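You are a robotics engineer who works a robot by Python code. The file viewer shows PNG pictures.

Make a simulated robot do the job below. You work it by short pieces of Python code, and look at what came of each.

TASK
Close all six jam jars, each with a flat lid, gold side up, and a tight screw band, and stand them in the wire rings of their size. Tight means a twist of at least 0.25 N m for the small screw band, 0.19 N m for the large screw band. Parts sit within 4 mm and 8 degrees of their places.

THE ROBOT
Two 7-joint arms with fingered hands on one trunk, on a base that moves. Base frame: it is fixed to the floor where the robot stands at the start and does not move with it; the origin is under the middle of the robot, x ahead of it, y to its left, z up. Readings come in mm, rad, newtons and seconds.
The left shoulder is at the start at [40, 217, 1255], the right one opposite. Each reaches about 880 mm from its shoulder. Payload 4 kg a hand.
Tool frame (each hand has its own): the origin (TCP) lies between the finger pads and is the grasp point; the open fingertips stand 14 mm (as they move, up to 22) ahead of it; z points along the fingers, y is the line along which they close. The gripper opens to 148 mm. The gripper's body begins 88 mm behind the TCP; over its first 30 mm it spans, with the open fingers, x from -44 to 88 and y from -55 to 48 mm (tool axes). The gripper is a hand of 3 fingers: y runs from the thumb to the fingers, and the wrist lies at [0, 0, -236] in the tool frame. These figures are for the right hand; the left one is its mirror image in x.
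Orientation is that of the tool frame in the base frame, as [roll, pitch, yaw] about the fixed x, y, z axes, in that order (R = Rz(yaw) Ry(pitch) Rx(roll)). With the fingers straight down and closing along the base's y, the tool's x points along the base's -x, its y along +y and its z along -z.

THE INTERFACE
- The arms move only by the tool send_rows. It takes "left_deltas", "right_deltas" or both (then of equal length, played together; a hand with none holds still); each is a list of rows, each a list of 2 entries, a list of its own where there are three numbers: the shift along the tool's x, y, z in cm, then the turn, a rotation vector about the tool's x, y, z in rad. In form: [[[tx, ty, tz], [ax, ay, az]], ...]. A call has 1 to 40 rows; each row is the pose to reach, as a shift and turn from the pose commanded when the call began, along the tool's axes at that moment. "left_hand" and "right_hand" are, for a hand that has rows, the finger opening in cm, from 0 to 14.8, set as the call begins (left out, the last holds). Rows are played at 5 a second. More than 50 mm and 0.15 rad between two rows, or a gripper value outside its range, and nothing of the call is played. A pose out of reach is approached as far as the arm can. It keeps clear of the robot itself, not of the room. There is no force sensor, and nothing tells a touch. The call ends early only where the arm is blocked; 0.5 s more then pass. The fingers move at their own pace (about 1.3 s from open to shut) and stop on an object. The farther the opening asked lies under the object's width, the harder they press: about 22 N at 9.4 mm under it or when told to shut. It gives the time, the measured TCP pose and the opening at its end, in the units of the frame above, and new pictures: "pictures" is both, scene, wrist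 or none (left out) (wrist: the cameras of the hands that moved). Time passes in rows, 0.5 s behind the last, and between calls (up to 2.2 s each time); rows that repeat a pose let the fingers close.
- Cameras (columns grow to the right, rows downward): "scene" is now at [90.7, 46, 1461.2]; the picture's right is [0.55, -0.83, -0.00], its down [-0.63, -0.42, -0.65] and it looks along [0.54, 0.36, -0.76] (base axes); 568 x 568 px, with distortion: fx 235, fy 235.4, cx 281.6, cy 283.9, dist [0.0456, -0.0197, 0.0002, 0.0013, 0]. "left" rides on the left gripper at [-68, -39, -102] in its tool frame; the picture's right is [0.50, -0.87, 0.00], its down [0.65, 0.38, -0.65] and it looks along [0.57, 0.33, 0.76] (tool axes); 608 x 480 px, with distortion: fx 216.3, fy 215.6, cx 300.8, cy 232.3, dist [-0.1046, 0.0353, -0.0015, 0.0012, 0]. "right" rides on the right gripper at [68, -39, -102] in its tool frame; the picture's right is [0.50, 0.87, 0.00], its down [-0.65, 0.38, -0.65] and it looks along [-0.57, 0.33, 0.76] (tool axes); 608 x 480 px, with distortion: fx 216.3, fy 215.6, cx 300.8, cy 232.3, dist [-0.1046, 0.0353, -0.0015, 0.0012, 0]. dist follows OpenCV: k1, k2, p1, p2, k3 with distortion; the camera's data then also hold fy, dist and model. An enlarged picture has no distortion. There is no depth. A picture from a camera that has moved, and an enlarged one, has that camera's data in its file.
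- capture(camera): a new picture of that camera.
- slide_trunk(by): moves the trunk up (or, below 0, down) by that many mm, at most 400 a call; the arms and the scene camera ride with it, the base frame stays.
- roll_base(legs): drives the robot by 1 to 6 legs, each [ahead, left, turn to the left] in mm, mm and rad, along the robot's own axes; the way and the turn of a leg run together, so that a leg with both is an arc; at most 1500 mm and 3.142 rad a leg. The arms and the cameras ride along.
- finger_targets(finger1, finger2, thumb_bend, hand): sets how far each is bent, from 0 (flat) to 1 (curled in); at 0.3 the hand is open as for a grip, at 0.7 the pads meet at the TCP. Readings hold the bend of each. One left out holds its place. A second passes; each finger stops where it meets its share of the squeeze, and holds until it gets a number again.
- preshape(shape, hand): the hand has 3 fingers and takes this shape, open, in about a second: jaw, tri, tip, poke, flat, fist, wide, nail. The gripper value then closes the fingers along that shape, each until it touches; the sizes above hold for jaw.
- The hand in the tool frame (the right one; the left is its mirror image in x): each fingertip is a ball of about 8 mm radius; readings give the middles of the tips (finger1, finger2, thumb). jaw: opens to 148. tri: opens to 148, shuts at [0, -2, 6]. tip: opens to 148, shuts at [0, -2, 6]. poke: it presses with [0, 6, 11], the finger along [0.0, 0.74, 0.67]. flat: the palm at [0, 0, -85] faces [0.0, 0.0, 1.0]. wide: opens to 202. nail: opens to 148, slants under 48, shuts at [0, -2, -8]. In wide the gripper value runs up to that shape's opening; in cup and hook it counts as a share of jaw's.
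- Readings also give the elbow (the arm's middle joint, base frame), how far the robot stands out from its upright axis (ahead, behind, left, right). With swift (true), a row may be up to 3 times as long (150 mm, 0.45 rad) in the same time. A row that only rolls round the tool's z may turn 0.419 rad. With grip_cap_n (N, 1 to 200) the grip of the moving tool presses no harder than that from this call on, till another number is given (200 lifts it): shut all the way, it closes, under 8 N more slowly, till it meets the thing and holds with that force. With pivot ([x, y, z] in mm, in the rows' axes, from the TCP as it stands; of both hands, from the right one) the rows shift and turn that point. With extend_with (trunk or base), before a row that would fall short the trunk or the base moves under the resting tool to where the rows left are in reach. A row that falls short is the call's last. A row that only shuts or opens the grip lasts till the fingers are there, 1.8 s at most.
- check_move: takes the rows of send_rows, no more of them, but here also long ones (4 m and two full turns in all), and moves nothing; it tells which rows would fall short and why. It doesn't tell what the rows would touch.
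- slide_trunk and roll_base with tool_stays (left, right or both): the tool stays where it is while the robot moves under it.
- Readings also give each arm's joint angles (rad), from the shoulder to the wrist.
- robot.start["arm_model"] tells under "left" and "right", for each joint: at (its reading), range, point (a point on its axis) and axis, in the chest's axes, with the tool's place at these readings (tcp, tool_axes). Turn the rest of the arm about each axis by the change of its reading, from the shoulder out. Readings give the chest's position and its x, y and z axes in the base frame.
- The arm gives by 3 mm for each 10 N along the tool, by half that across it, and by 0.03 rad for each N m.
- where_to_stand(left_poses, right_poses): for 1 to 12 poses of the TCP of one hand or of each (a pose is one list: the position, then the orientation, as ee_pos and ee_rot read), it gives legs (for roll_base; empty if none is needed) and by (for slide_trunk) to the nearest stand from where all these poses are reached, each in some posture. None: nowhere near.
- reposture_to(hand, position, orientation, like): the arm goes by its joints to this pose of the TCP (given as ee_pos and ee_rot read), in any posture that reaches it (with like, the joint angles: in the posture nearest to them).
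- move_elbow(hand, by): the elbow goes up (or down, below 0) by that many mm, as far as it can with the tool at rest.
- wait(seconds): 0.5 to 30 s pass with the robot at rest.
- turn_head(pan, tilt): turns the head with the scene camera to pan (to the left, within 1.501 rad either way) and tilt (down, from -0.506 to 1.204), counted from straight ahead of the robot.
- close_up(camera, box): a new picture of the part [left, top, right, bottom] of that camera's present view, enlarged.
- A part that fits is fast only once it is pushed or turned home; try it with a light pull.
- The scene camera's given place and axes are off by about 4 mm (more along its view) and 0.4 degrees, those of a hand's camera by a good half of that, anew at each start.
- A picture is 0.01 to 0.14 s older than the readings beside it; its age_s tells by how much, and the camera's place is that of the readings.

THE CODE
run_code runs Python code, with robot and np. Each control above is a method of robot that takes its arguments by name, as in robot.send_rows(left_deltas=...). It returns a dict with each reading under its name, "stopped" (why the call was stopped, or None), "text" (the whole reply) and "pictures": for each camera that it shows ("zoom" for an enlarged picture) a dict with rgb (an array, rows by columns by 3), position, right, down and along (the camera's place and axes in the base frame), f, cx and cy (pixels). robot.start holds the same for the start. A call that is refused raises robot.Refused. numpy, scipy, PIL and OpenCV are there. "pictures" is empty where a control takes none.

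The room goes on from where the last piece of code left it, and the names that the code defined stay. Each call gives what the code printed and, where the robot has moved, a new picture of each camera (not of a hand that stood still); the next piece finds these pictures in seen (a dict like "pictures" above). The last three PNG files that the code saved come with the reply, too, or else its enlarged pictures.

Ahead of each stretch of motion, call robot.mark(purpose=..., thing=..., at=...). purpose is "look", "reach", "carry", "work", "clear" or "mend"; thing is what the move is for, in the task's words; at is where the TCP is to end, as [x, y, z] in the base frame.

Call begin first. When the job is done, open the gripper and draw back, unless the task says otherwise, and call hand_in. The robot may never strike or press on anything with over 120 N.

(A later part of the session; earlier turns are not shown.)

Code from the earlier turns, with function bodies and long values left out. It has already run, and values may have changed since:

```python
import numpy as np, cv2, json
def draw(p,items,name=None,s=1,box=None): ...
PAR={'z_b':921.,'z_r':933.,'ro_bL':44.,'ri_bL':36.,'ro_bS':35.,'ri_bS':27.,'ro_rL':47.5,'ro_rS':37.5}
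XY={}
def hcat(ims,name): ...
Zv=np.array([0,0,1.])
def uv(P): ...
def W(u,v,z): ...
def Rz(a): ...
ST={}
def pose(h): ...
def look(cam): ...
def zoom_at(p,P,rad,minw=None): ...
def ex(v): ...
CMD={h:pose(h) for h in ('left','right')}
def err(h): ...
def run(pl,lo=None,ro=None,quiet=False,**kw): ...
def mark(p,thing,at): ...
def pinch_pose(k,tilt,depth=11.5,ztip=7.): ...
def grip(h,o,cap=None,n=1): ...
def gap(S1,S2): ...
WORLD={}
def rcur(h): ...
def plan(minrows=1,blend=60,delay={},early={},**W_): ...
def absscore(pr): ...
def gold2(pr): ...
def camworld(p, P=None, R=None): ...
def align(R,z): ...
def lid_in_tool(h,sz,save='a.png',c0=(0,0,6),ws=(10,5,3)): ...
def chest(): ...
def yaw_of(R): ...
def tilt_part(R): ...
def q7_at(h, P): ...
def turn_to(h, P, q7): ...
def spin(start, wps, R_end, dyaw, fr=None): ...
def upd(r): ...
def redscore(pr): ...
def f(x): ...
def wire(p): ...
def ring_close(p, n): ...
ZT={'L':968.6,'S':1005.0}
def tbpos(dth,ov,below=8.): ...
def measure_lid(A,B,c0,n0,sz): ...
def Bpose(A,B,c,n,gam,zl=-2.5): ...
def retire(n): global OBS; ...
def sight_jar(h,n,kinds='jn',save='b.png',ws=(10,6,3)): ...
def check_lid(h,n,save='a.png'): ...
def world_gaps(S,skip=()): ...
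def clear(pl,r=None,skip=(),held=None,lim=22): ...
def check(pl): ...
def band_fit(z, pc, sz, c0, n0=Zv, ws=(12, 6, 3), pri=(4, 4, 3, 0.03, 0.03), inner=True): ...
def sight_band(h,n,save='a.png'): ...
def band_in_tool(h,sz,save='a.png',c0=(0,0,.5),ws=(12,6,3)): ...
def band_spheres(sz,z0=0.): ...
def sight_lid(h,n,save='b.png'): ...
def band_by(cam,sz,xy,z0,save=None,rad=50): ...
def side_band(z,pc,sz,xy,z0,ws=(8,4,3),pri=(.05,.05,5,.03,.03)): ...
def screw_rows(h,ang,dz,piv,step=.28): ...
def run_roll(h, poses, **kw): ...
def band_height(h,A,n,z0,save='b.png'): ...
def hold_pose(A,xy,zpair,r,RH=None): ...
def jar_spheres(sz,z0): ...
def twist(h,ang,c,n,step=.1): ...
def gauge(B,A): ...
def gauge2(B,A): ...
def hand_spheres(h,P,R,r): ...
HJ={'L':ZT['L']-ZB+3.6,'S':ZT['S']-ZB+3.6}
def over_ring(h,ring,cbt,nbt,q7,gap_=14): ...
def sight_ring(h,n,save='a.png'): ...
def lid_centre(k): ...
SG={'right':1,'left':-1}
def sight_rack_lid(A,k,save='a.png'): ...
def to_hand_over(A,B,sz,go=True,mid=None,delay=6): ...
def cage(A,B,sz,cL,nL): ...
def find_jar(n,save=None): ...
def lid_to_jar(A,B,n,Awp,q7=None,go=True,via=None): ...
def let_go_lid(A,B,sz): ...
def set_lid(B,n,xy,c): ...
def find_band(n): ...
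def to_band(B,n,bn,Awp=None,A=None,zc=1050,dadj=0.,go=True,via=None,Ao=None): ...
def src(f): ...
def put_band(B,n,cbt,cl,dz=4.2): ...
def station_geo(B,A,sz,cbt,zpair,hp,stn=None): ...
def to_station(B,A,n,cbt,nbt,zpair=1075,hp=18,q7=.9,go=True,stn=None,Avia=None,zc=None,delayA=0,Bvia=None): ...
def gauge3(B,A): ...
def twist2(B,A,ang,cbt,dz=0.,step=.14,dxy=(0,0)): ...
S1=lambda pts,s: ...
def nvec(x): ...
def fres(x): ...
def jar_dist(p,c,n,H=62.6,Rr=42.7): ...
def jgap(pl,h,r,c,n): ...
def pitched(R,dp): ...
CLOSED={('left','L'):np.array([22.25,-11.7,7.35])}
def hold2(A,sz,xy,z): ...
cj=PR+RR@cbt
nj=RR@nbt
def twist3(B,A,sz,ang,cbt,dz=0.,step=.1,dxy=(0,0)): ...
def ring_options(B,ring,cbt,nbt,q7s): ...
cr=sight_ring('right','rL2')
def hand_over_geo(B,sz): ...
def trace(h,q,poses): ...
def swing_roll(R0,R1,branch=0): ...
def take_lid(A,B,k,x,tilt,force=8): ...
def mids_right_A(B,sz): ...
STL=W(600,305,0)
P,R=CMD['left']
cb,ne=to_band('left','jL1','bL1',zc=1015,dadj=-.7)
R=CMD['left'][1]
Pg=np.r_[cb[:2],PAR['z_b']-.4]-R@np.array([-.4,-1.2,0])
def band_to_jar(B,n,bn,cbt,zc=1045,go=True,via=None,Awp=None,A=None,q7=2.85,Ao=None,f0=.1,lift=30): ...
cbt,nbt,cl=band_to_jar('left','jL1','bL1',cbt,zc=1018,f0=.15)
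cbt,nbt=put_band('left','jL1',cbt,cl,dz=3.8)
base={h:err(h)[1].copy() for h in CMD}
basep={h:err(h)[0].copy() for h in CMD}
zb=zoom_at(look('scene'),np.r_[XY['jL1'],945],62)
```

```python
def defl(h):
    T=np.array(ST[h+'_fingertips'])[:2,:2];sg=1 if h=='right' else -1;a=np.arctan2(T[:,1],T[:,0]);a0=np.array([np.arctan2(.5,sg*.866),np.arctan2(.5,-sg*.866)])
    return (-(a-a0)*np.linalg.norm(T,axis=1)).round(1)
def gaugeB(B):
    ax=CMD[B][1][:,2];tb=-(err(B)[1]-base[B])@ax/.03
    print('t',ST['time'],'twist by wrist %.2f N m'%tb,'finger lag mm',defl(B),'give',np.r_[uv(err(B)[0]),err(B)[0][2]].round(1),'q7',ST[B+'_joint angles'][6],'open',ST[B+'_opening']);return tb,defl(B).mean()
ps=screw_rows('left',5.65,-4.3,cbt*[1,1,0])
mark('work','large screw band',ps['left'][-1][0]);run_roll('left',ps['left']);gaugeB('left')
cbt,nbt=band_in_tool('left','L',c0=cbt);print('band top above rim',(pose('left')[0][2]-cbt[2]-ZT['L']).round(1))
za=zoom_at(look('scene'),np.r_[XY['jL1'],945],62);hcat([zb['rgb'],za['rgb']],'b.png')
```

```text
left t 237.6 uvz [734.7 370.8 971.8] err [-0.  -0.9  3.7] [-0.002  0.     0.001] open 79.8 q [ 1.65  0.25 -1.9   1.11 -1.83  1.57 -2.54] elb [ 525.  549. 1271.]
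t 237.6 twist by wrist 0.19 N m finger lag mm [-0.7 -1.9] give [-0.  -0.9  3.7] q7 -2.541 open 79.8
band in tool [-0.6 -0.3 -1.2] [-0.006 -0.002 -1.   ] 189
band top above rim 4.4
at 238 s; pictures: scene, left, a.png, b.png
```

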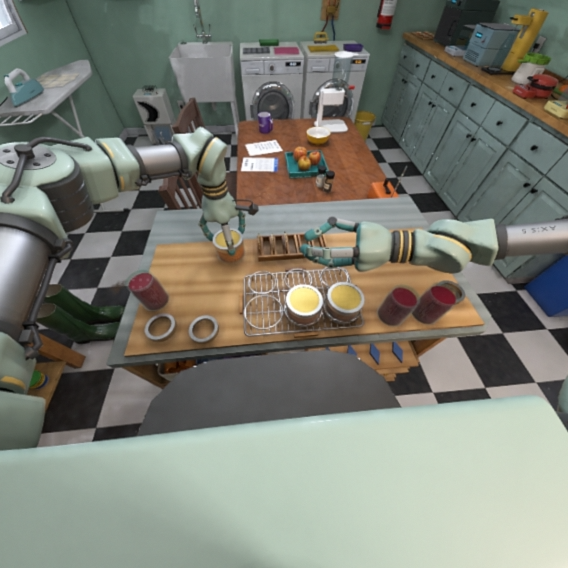

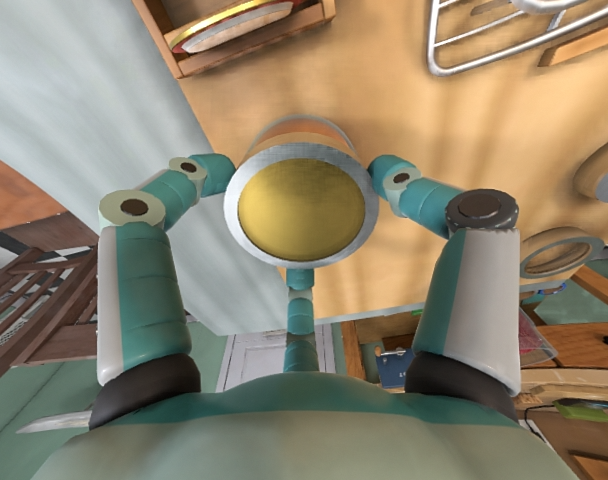

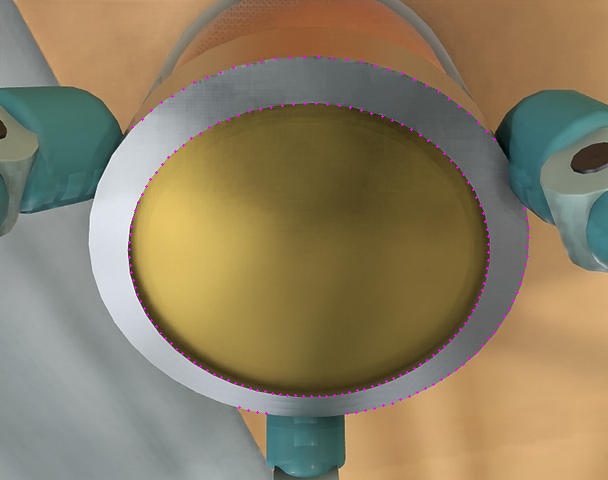

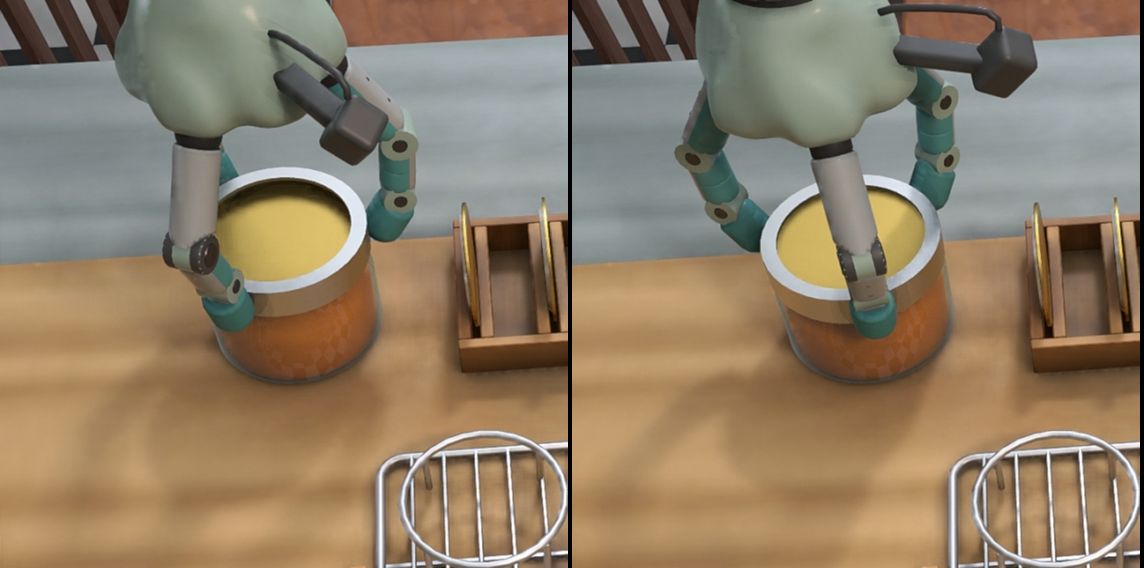

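```python
ps=screw_rows('left',.4,-1.2,cbt*[1,1,0],step=.2)
run_roll('left',ps['left']);gaugeB('left')
cbt,nbt=band_in_tool('left','L',c0=cbt);print('band top above rim',(pose('left')[0][2]-cbt[2]-ZT['L']).round(1))
za2=zoom_at(look('scene'),np.r_[XY['jL1'],945],62);hcat([za['rgb'],za2['rgb']],'b.png')
```

```text
left t 238.7 uvz [735.1 370.5 971.3] err [ 0.1 -1.1  4.4] [-0.002 -0.002  0.   ] open 79.8 q [ 1.66  0.24 -1.93  1.1  -1.8   1.56 -2.94] elb [ 523.  548. 1276.]
t 238.7 twist by wrist 0.16 N m finger lag mm [0.9 0.2] give [ 0.1 -1.1  4.4] q7 -2.943 open 79.8
band in tool [-0.5 -0.4 -1.4] [-0.007  0.001 -1.   ] 172
band top above rim 4.1
at 239 s; pictures: scene, left, a.png, b.png
```

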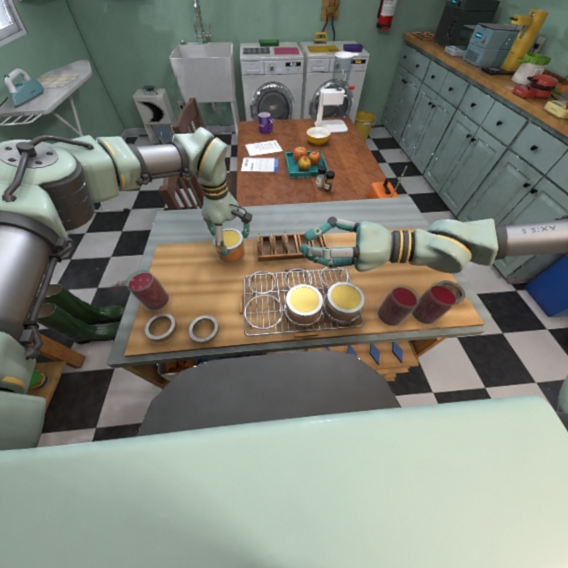

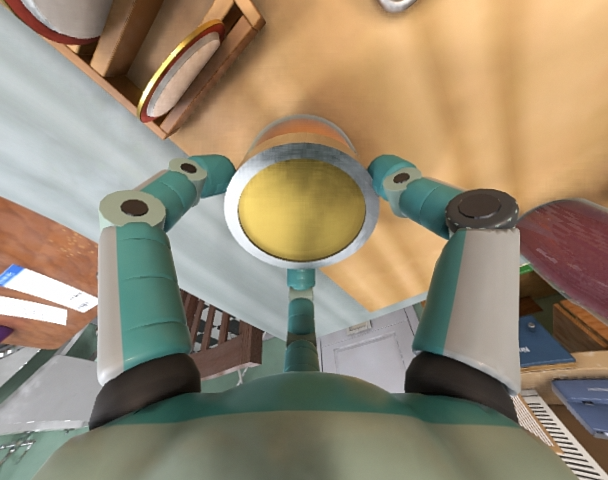

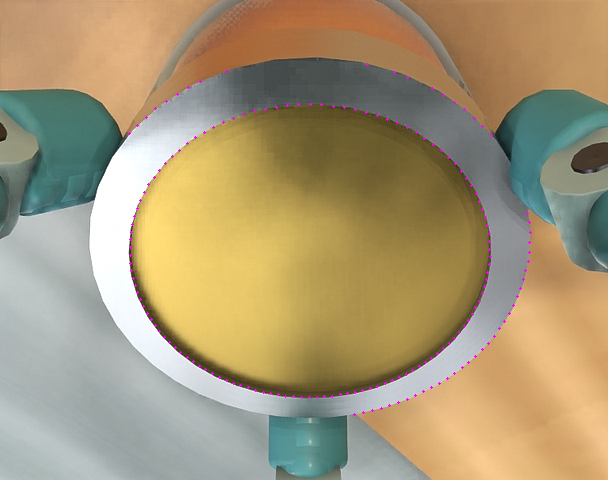

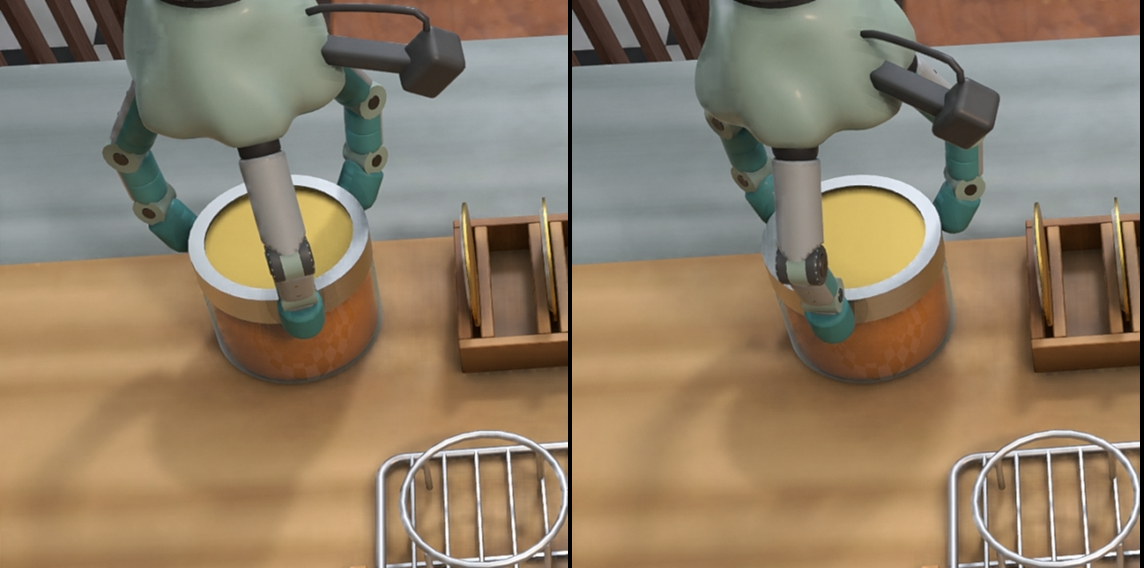

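```python
EOFF={'left':W(-.2,-.4,0.),'right':W(-.8,1.,.2)}
def to_station2(B,A,n,cbt,nbt,xy,zpair=1100,hp=16,q7=1.2,go=True,Avia=None,zc=None,delayA=0,Bvia=None,early=5):
    sz=n[1];thing=('large' if sz=='L' else 'small')+' jam jar';WORLD.pop(n,None)
    PA,RA=hold2(A,sz,xy,zpair);top=np.r_[xy,zpair+HJ[sz]-hp]+EOFF[A]-EOFF[B];P,R=CMD[B]
    Re,dy=turn_to(B,top,q7*SG[B]);Rf=Rz(dy)@Re;Rf2=Rf@align(np.eye(3),-nbt).T;PB=top-Rf2@cbt;Re=Rz(-dy)@Rf2
    d=(PB-P)*[1,1,0];L=np.linalg.norm(d);d/=L;zc=zc or PB[2]-25
    wp=[(P+Zv*22,14),(P*[1,1,0]+Zv*zc+d*min(35,.2*L),30)]+(Bvia or [])+[(PB,34)]
    fr=[0,.35]+list(np.linspace(.35,1,len(wp)-1)[1:])
    pre=PA-RA[:,2]*105
    pl=plan(**{B:spin(CMD[B],wp,Re,dy,fr=fr),A:(Avia or [])+[(pre,RA),(PA,RA,20)]},early={B:early},delay={A:delayA},blend=50)
    op=126 if sz=='L' else 104
    held={B:jar_spheres(sz,cbt[2])};g,ww=clear(pl,held=held,r={A:op/2+8},skip=('board',));ok=check(pl);print('dy',dy)
    if not go:
        print([round(float(gap(hand_spheres(B,top-Rf2@Rz(a)@cbt,Rf2@Rz(a),rcur(B)),hand_spheres(A,PA,RA,[op/2+8,op/2-9,op/2-9]))),1) for a in np.arange(0,1.9,.2)]);return pl
    assert ok and g>0 and min([v[0] for v in ww.values()]+[99])>4
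    mark('carry',thing,PB);run(pl,**{A[0]+'o':op});print(ST[A+'_fingertips'],ST[A+'_bend'])
    cbt,nbt=band_in_tool(B,sz,c0=cbt);at_station(B,A,sz,cbt,nbt,hp);return cbt,nbt
def at_station(B,A,sz,cbt,nbt,hp):
    global base,basep,cj,nj
    base={h:err(h)[1].copy() for h in CMD};basep={h:err(h)[0].copy() for h in CMD}
    PB,RB=pose(B);PA,RA=pose(A);cj=PB+RB@cbt;nj=RB@nbt;pm=PA+RA@CLOSED[A,sz];dep=(cj-pm)@nj;o=pm-(cj-nj*dep)
    fw=RA[:,2]*[1,1,0];fw/=np.linalg.norm(fw);th=-RA[:,1]*[1,1,0];th-=fw*(th@fw);th/=np.linalg.norm(th)
    print('pair: above bottom %.1f, beyond axis %.1f, towards thumb %.1f'%(HJ[sz]-dep,o@fw,o@th))
    z=zoom_at(look('scene'),cj-Zv*HJ[sz]*.5,85);hcat([z['rgb'],look(A)['rgb']],'b.png')
pl=to_station2('left','right','jL1',cbt,nbt,STL[:2],go=False,delayA=12)
for i in range(0,len(pl['left']),2):print(i,uv(pl['left'][i][0]).round(),pl['left'][i][0][2].round(),uv(pl['right'][i][0]).round(),pl['right'][i][0][2].round())
```

```text
N 21 hands (9.4, 20) near {}
dy 1.372896711176394
[25.9, 24.3, 20.1, 15.2, 11.8, 10.9, 11.9, 14.8, 18.7, 22.8]
0 [735. 372.] 972.0 [555. 169.] 1106.0
2 [733. 371.] 1000.0 [555. 169.] 1106.0
4 [722. 366.] 1050.0 [555. 169.] 1106.0
6 [707. 358.] 1100.0 [555. 169.] 1106.0
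8 [683. 347.] 1123.0 [555. 169.] 1106.0
10 [655. 334.] 1132.0 [555. 169.] 1106.0
12 [625. 319.] 1139.0 [557. 174.] 1105.0
14 [602. 308.] 1145.0 [568. 207.] 1097.0
16 [599. 307.] 1145.0 [579. 240.] 1089.0
18 [599. 307.] 1145.0 [590. 274.] 1081.0
20 [599. 307.] 1145.0 [596. 294.] 1076.0
at 239 s; pictures: scene
```

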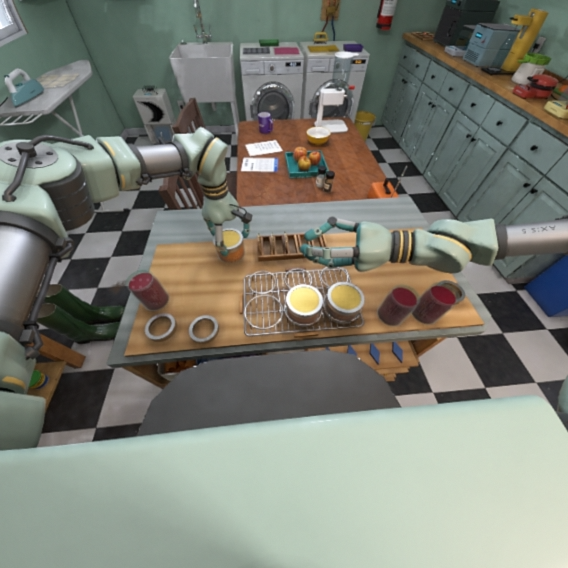

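```python
cbt,nbt=to_station2('left','right','jL1',cbt,nbt,STL[:2],delayA=12)
```

```text
N 21 hands (9.4, 20) near {}
dy 1.372896711176394
left t 243.3 uvz [ 599.   306.7 1146.8] err [-0.1 -0.3  1.4] [-0.002  0.004 -0.003] open 79.8 q [ 1.95  0.31 -1.69  1.67 -1.81  1.86 -1.19] elb [ 494.  571. 1381.]
right t 243.3 uvz [ 596.6  294.9 1078.2] err [0.1 1.1 1.7] [0.004 0.004 0.003] open 125.8 q [ 1.08  0.78 -1.35  2.12 -2.17  0.32  1.12] elb [ 414. -182. 1124.]
[[61.0, 35.5, 6.0], [-60.9, 35.3, 5.8], [0.1, -71.1, 6.8]] [0.36, 0.36, 0.36]
band in tool [-0.5 -0.3 -0.5] [-0.002 -0.006 -1.   ] 186
pair: above bottom 17.1, beyond axis -0.1, towards thumb 0.8
at 243 s; pictures: scene, right, left, a.png, b.png
```

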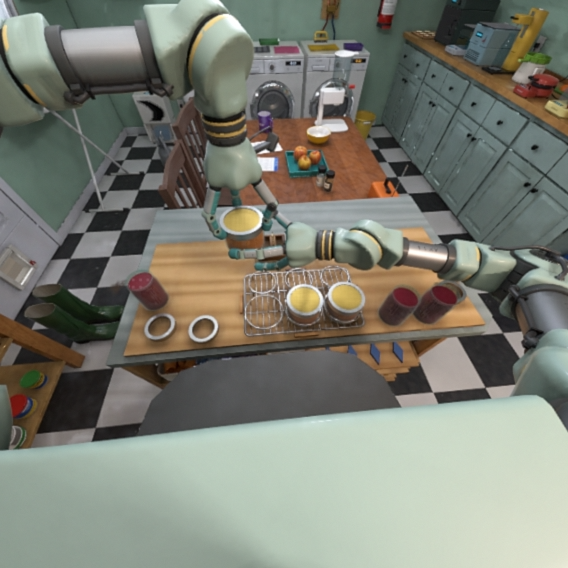

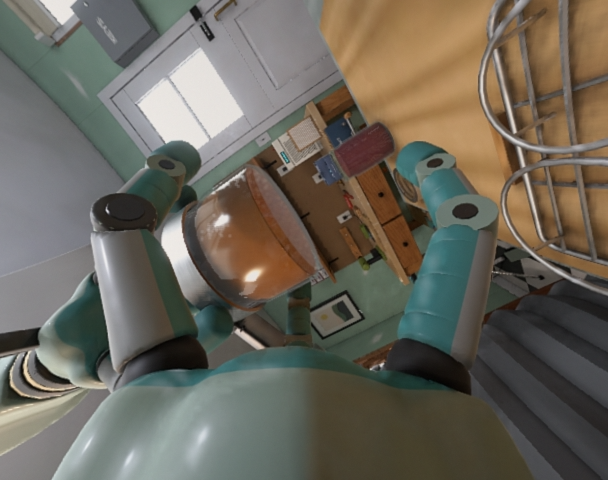

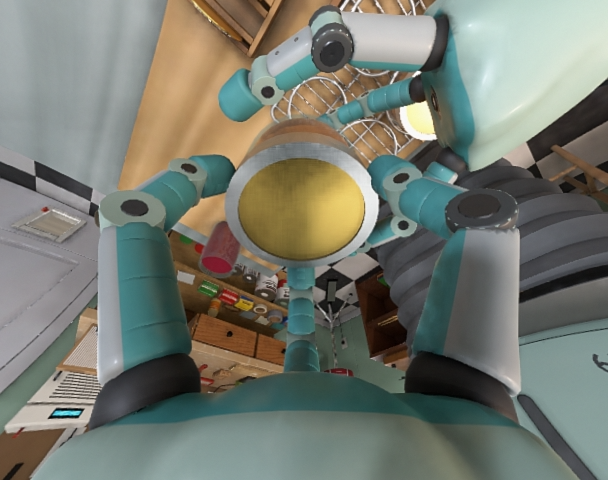

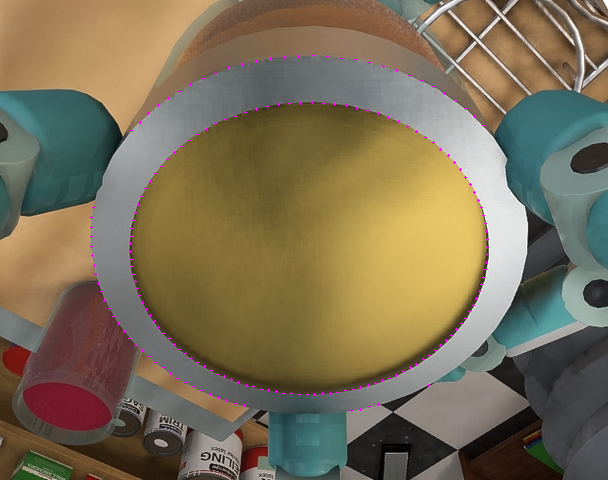

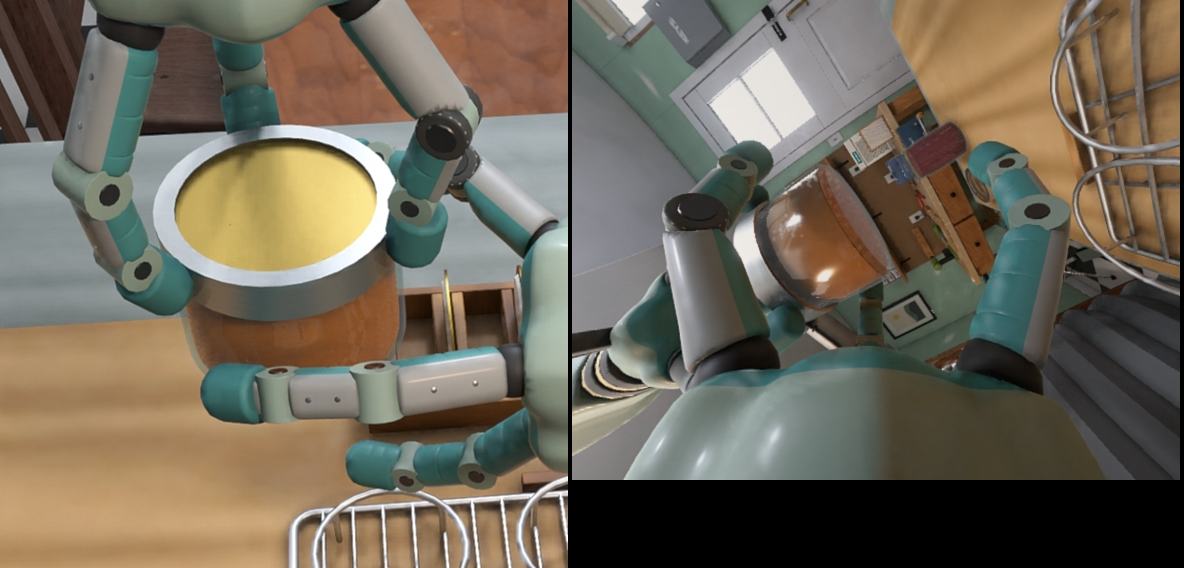

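```python
mark('work','large jam jar',CMD['right'][0])
upd(robot.finger_targets(finger2=.51,thumb_bend=.45,hand='right'));print(ST['right_bend']);gauge3('left','right')
print({h:np.r_[uv(err(h)[0]-basep[h]),(err(h)[0]-basep[h])[2]].round(1) for h in CMD},defl('left'))
cbt,nbt=band_in_tool('left','L',c0=cbt)
z=zoom_at(look('scene'),cj-Zv*30,85);hcat([z['rgb'],look('right')['rgb']],'b.png')
T=np.array(ST['right_fingertips']);print('pair distance',np.linalg.norm(T[1]-T[2]).round(1))
```

```text
[0.36, 0.45, 0.44]
torque: B -0.00  A 0.05 N m A tips [[61.0, 35.5, 6.0], [-45.3, 30.0, 7.6], [-0.1, -54.6, 6.1]] B [[-41.9, 23.4, 5.7], [41.0, 25.0, 5.5], [-0.1, -47.9, 5.9]]
{'left': array([-1.1, -0.7, -1.7]), 'right': array([-0.1, -0.1,  0.3])} [-0.7 -1.2]
band in tool [-0.4 -0.5  0.3] [ 0.021  0.007 -1.   ] 182
pair distance 95.9
at 245 s; pictures: scene, right, a.png, b.png
```

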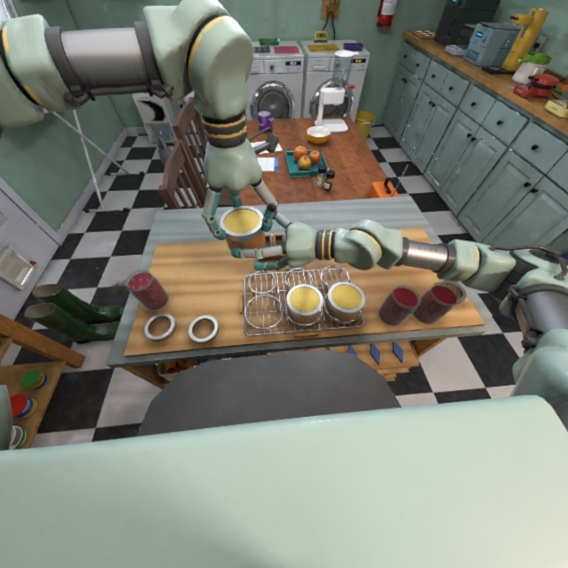

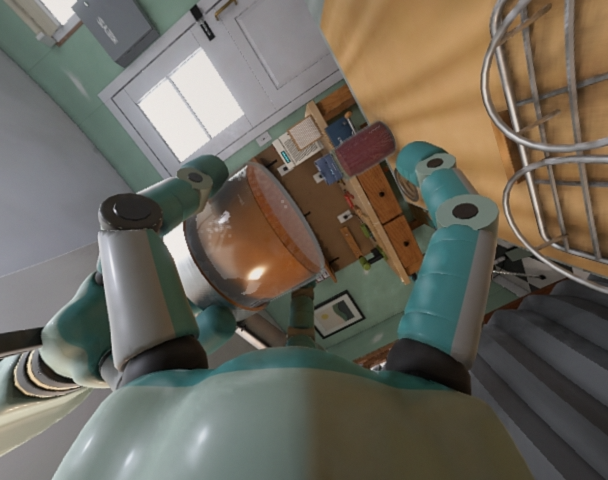

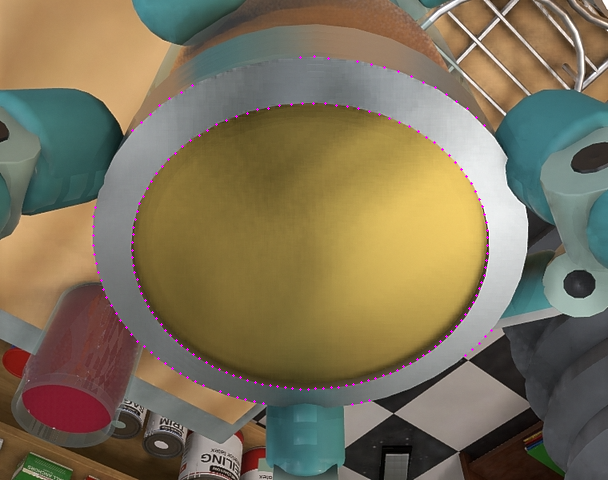

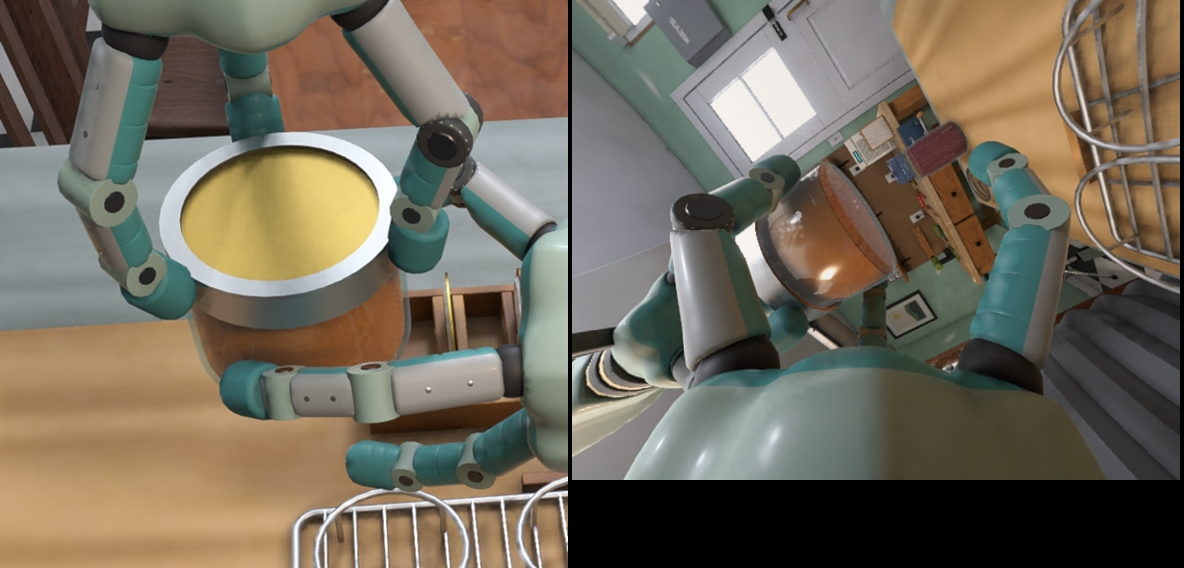

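```python
def twist4(B,A,sz,ang,cbt,shift=np.zeros(3),step=.1,lead=0):
    P,R=CMD[B];C=P+R@cbt;ax=R[:,2];N=max(2,int(np.ceil(abs(ang)/step)))
    rows_=[(P+shift,R)]*lead+[(C+ex(ax*ang*k)@(P-C)+shift*(1 if lead else k),ex(ax*ang*k)@R) for k in np.arange(1,N+1)/N]
    run({B:rows_},quiet=True);tq=gauge3(B,A);lag=defl(B)
    print('t',ST['time'],'q7',ST[B+'_joint angles'][6],'lag',lag,{h:np.r_[uv(err(h)[0]-basep[h]),(err(h)[0]-basep[h])[2]].round(1) for h in CMD})
    c,n=band_in_tool(B,sz,c0=cbt)
    z=zoom_at(look('scene'),cj-Zv*HJ[sz]*.5,85);hcat([z['rgb'],look(A)['rgb']],'b.png');return c,n,tq,lag.mean()
mark('work','large screw band',CMD['left'][0])
cbt,nbt,tq,lag=twist4('left','right','L',.25,cbt,W(-1.2,-1.2,-3.8),lead=1)
```

```text
torque: B 0.17  A 0.12 N m A tips [[61.0, 35.5, 6.0], [-45.9, 31.8, 7.9], [-0.2, -52.5, 6.4]] B [[-41.0, 24.8, 5.7], [41.5, 24.6, 5.5], [-0.1, -47.9, 5.9]]
t 246.0 q7 -1.428 lag [ 1.  -0.6] {'left': array([-0.1, -0.8, -0.9]), 'right': array([-0.4, -0.2, -1. ])}
band in tool [ 0.2 -0.6  0.2] [ 0.022  0.001 -1.   ] 181
at 246 s; pictures: scene, left, a.png, b.png
```

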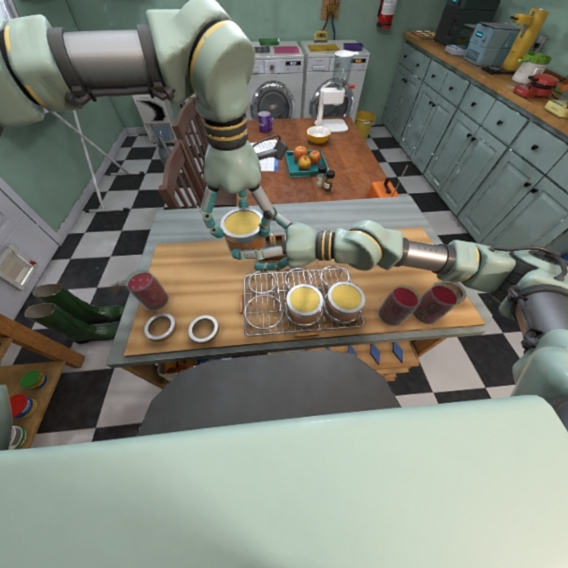

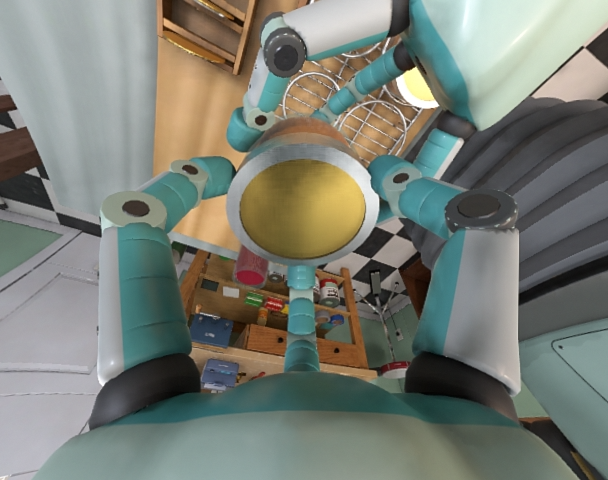

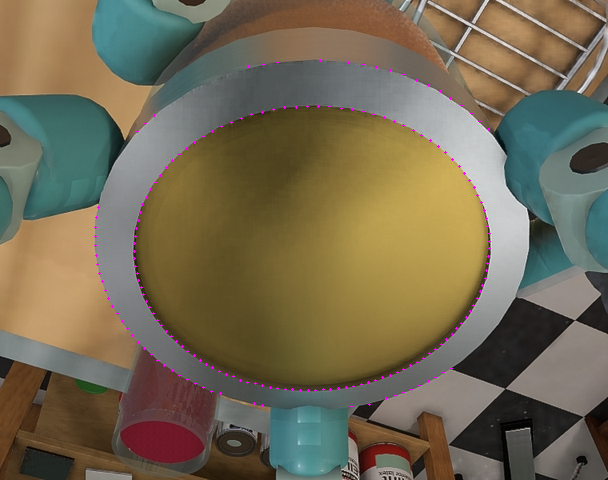

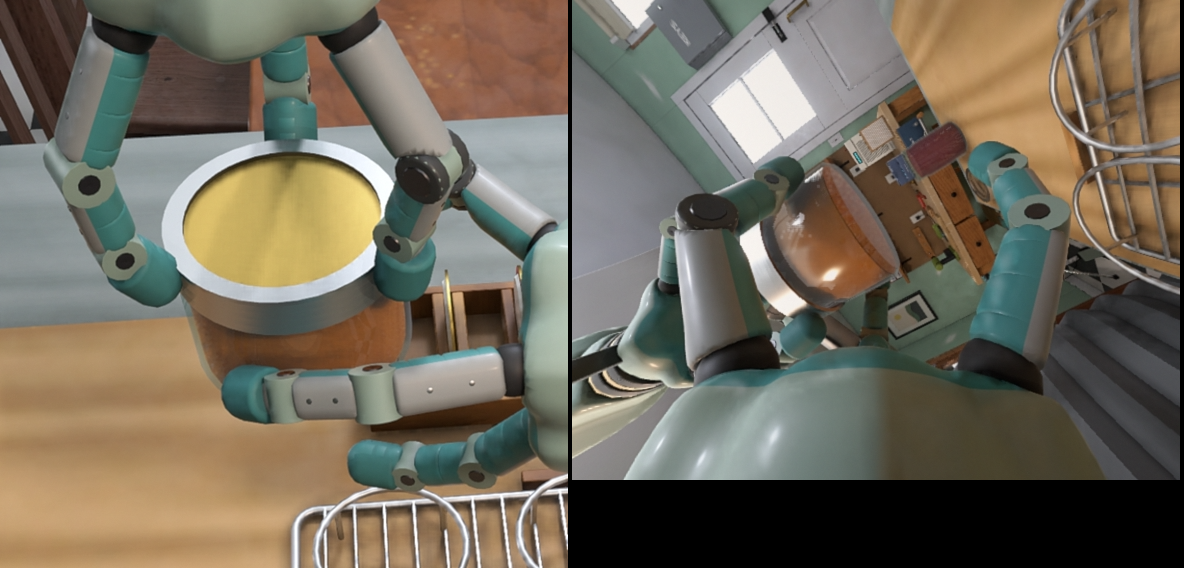

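```python
cbt,nbt,tq,lag=twist4('left','right','L',.24,cbt,W(0,-.5,-1.2))
```

```text
torque: B 0.20  A 0.16 N m A tips [[61.0, 35.5, 6.0], [-45.9, 31.8, 7.9], [-0.2, -52.5, 6.4]] B [[-40.9, 23.5, 5.7], [41.5, 24.6, 5.5], [-0.1, -47.9, 5.9]]
t 247.0 q7 -1.66 lag [-0.1 -0.6] {'left': array([0.3, 1.3, 0.3]), 'right': array([-0.1, -0.4, -1.5])}
band in tool [ 0.3 -0.9  0.1] [ 0.021  0.003 -1.   ] 190
at 247 s; pictures: scene, left, a.png, b.png
```

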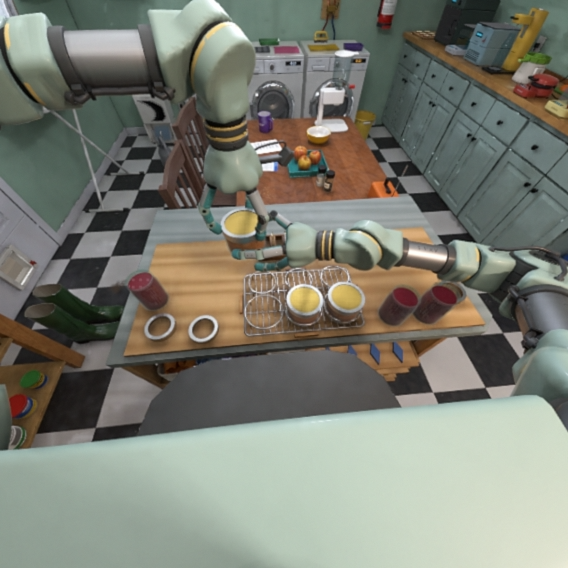

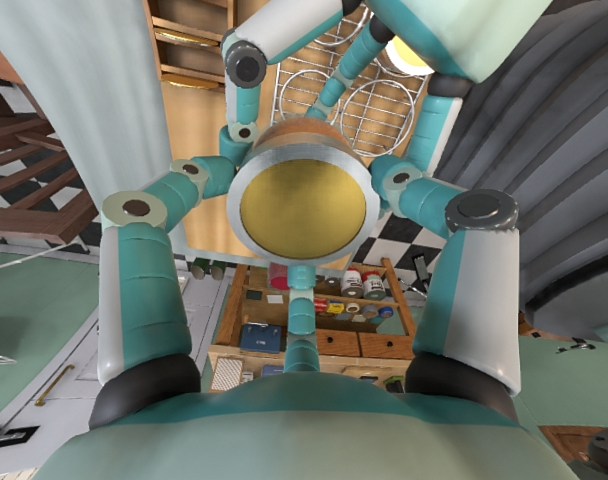

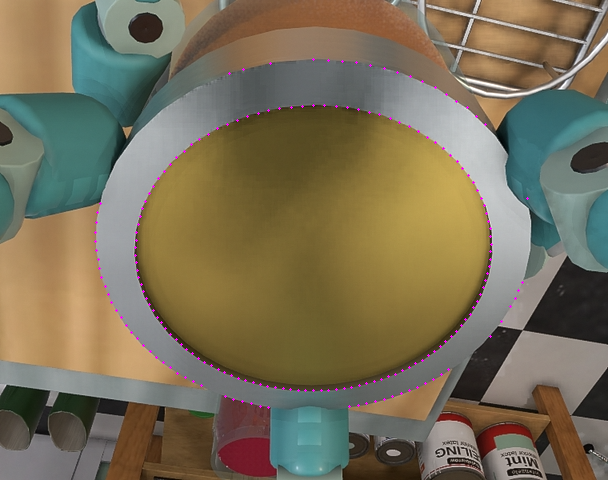

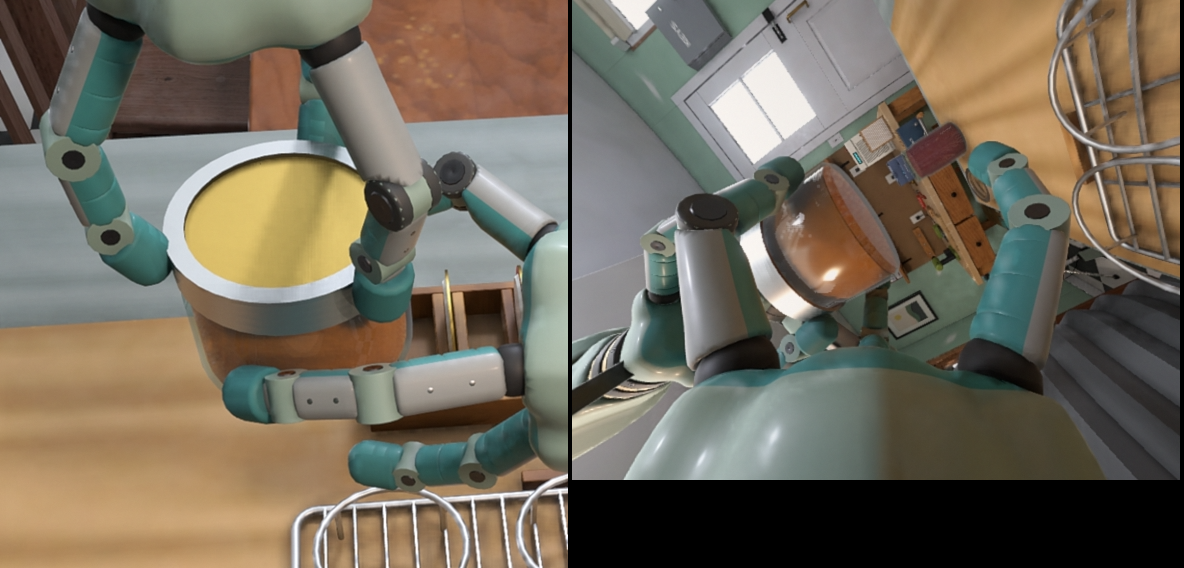

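```python
def tighten(B,A,sz,cbt,want=.38,step=.24,nmax=4):
    for i in range(nmax):
        if abs(ST[B+'_joint angles'][6])+step>2.95:print('wrist at its end');break
        dzB=(err(B)[0]-basep[B])[2];sh=Zv*np.clip(dzB-.6,-1.2,0)
        cbt,nbt,tq,lag=twist4(B,A,sz,step,cbt,sh)
        if np.mean(tq)>=want or lag>2.8 or cbt[2]>1.4 or -nbt[2]<.9988:break
    return cbt,nbt,tq,lag
cbt,nbt,tq,lag=tighten('left','right','L',cbt)
```

```text
torque: B 0.47  A 0.42 N m A tips [[61.0, 35.5, 6.0], [-44.9, 33.2, 8.3], [0.4, -51.2, 6.3]] B [[-40.4, 25.8, 6.5], [42.1, 22.6, 7.3], [-0.1, -47.9, 5.9]]
t 248.0 q7 -1.885 lag [2.1 1.5] {'left': array([ 0.5, -0.1, -0.6]), 'right': array([ 0.7, -1.9, -1.8])}
band in tool [ 0.5 -1.1  0.1] [ 0.019 -0.003 -1.   ] 199
at 248 s; pictures: scene, left, a.png, b.png
```

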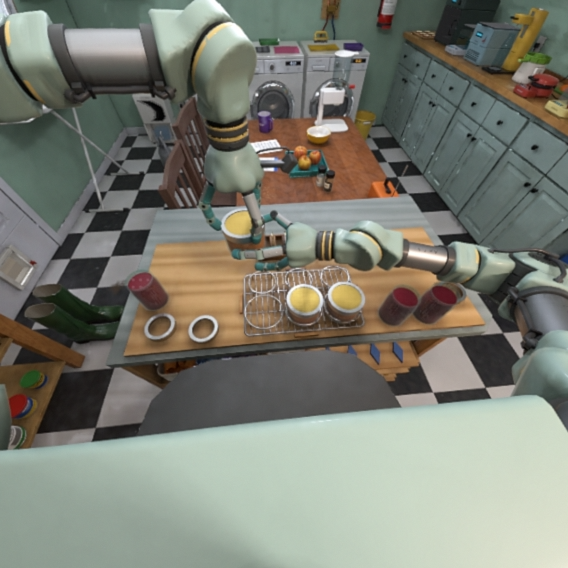

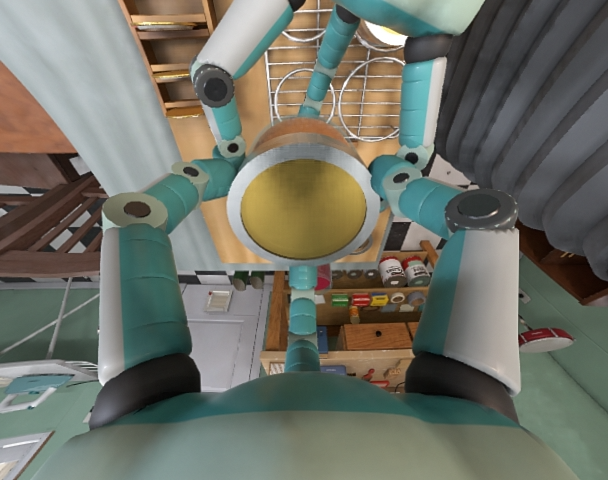

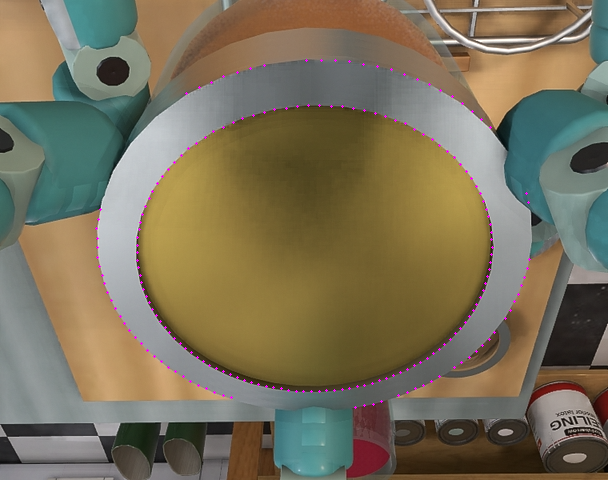

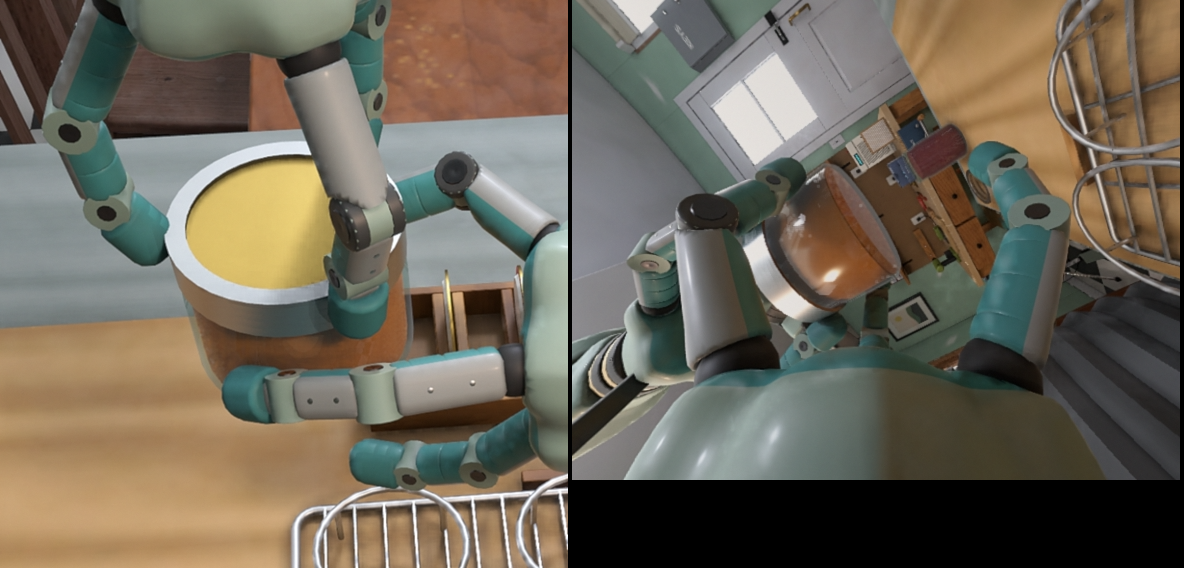

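```python
cbt,nbt,tq,lag=twist4('left','right','L',.08,cbt,Zv*-.6)
ring_options('left','rL1',cbt,nbt,-np.arange(.9,3.0,.3))
```

```text
torque: B 0.60  A 0.48 N m A tips [[61.0, 35.5, 6.0], [-45.1, 34.0, 7.4], [0.3, -50.0, 5.8]] B [[-40.4, 25.8, 6.5], [40.7, 23.6, 6.3], [-0.1, -47.9, 5.9]]
t 248.8 q7 -1.962 lag [ 2.1 -0.1] {'left': array([ 0.1,  0.5, -0.4]), 'right': array([ 1.2, -1.9, -1.9])}
band in tool [ 0.6 -1.3  0.4] [ 0.025 -0.003 -1.   ] 203
-0.9 dy 0.58 J2 8.1
-1.2 dy 0.28 J2 24.5
-1.5 dy -0.02 J2 27.3
-1.8 dy -0.32 J2 9.5
-2.1 dy -0.62 J2 -4.8
-2.4 dy -0.92 J2 -9.9
-2.7 dy -1.22 J2 -6.6
-3.0 dy -1.52 J2 6.9
at 249 s; pictures: scene, left, a.png, b.png
```

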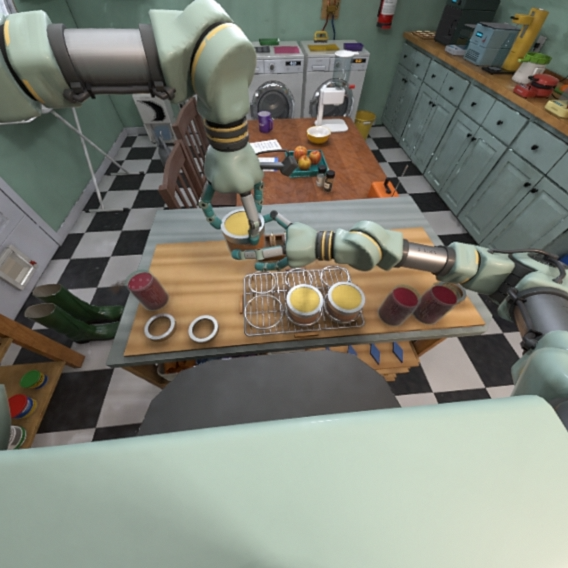

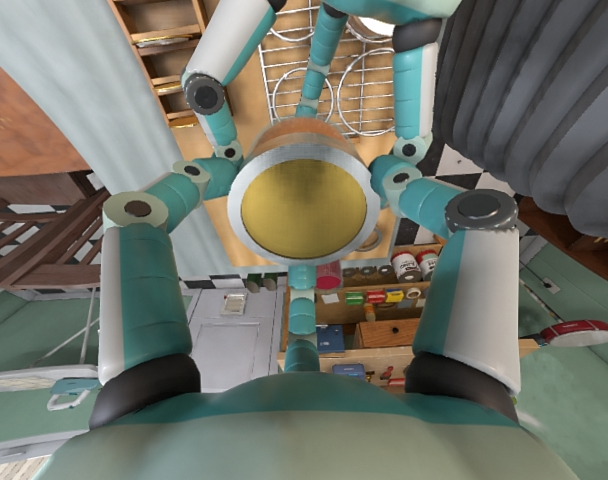

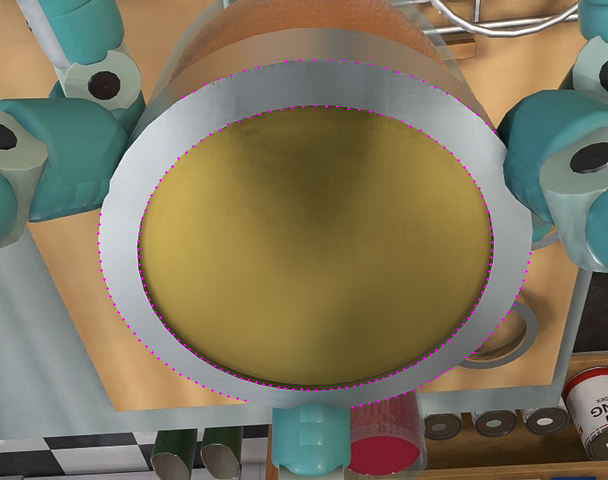

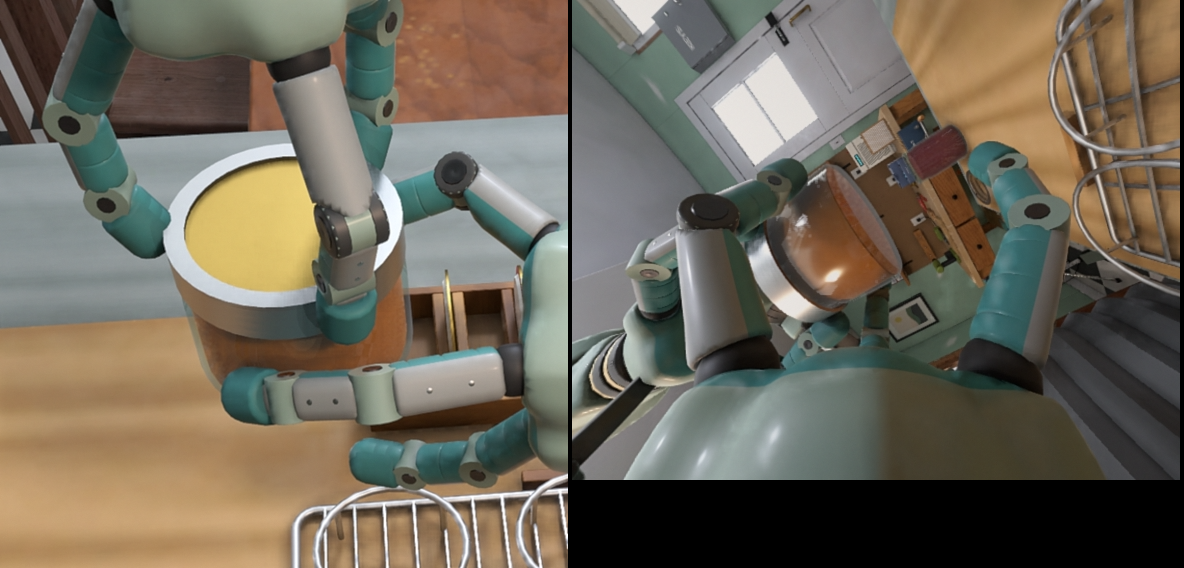

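```python
DEPTH=13.5
Pp,Rp=pinch_pose(3,.5,depth=DEPTH,ztip=6);pre=Pp-Rp[:,2]*40;print(uv(Pp),Pp[2],lid_centre(3)[2])
PA,RA=CMD['right'];back=PA-RA[:,2]*85
for br in (0,1,-1):
    F,a=swing_roll(RA,Rp,br)
    if abs(a)>4.5:continue
    poses=[(back+(pre+Zv*35-back)*k,F(k,k)) for k in np.linspace(0,1,21)]
    T=trace('right',np.array(ST['right_joint angles']),poses);print(br,round(a,2))
    for qq,e,el in T[::5]:print('  ',qq.round(2),round(e,2),uv(el).round(),el[2].round())
g=world_gaps(hand_spheres('right',Pp,Rp,21),('lid3',));print({k:round(v,1) for k,v in g.items() if v<30})
```

```text
[727.2814424 202.1      ] 963.8354319482347 943.3
0 1.41
   [ 1.57  1.01 -1.98  2.22 -1.73 -0.12  1.01] 0.02 [ 390. -243.] 1242.0
   [ 1.23  0.95 -1.38  2.24 -2.25  0.65  1.52] 0.01 [ 396. -229.] 1181.0
   [ 1.33  0.8  -1.37  2.18 -2.45  1.13  1.88] 0.0 [ 440. -189.] 1193.0
   [ 1.44  0.61 -1.44  2.04 -2.59  1.52  2.17] 0.0 [ 484. -134.] 1215.0
   [ 1.52  0.41 -1.55  1.8  -2.68  1.81  2.41] 0.0 [517. -66.] 1238.0
{'lid2': 12.4, 'lidrack': 11.4}
at 249 s; pictures: none, as the robot has not moved
```

```python
mark('clear','large jam jar',back)
grip('right',122);cbt,nbt=band_in_tool('left','L',c0=cbt)
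Pr,Re,dy=over_ring('left','rL1',cbt,nbt,-1.4)
F,a=swing_roll(RA,Rp,0);midP=W(630,185,1095)
pl=plan(left=spin(CMD['left'],[(Pr+Zv*55+W(12,3,0),30),(Pr,22)],Re,dy),right=[(back,RA,26),(midP,F(.6,.6))],delay={'left':6},blend=40)
g,ww=clear(pl,held={'left':jar_spheres('L',cbt[2])});ok=check(pl)
assert ok and g>4 and min([v[0] for v in ww.values()]+[99])>4
mark('carry','large jam jar',Pr);run(pl)
cbt,nbt=band_in_tool('left','L',c0=cbt);cr=sight_ring('left','rL1')
P,R=CMD['left'];print('ring - jar bottom',uv(cr-(P+R@(cbt-nbt*45))).round(1))
```

```text
right t 250.4 open 124.7 [[60.7, 34.4, 6.7], [-58.5, 34.9, 5.2], [-0.2, -68.5, 5.7]] [0.37, 0.37, 0.36]
band in tool [-0.9 -1.5  0.8] [ 0.019  0.003 -1.   ] 208
N 14 hands (-4.8, 9) near {'l:J2': (16.0, 13), 'l:rack': (12.0, 13)}
Traceback (most recent call last):
  File "code151", line 7, in <module>
    assert ok and g>4 and min([v[0] for v in ww.values()]+[99])>4
           ^^^^^^^^^^^^^^^^^^^^^^^^^^^^^^^^^^^^^^^^^^^^^^^^^^^^^^
AssertionError
at 250 s; pictures: scene, right, a.png
```

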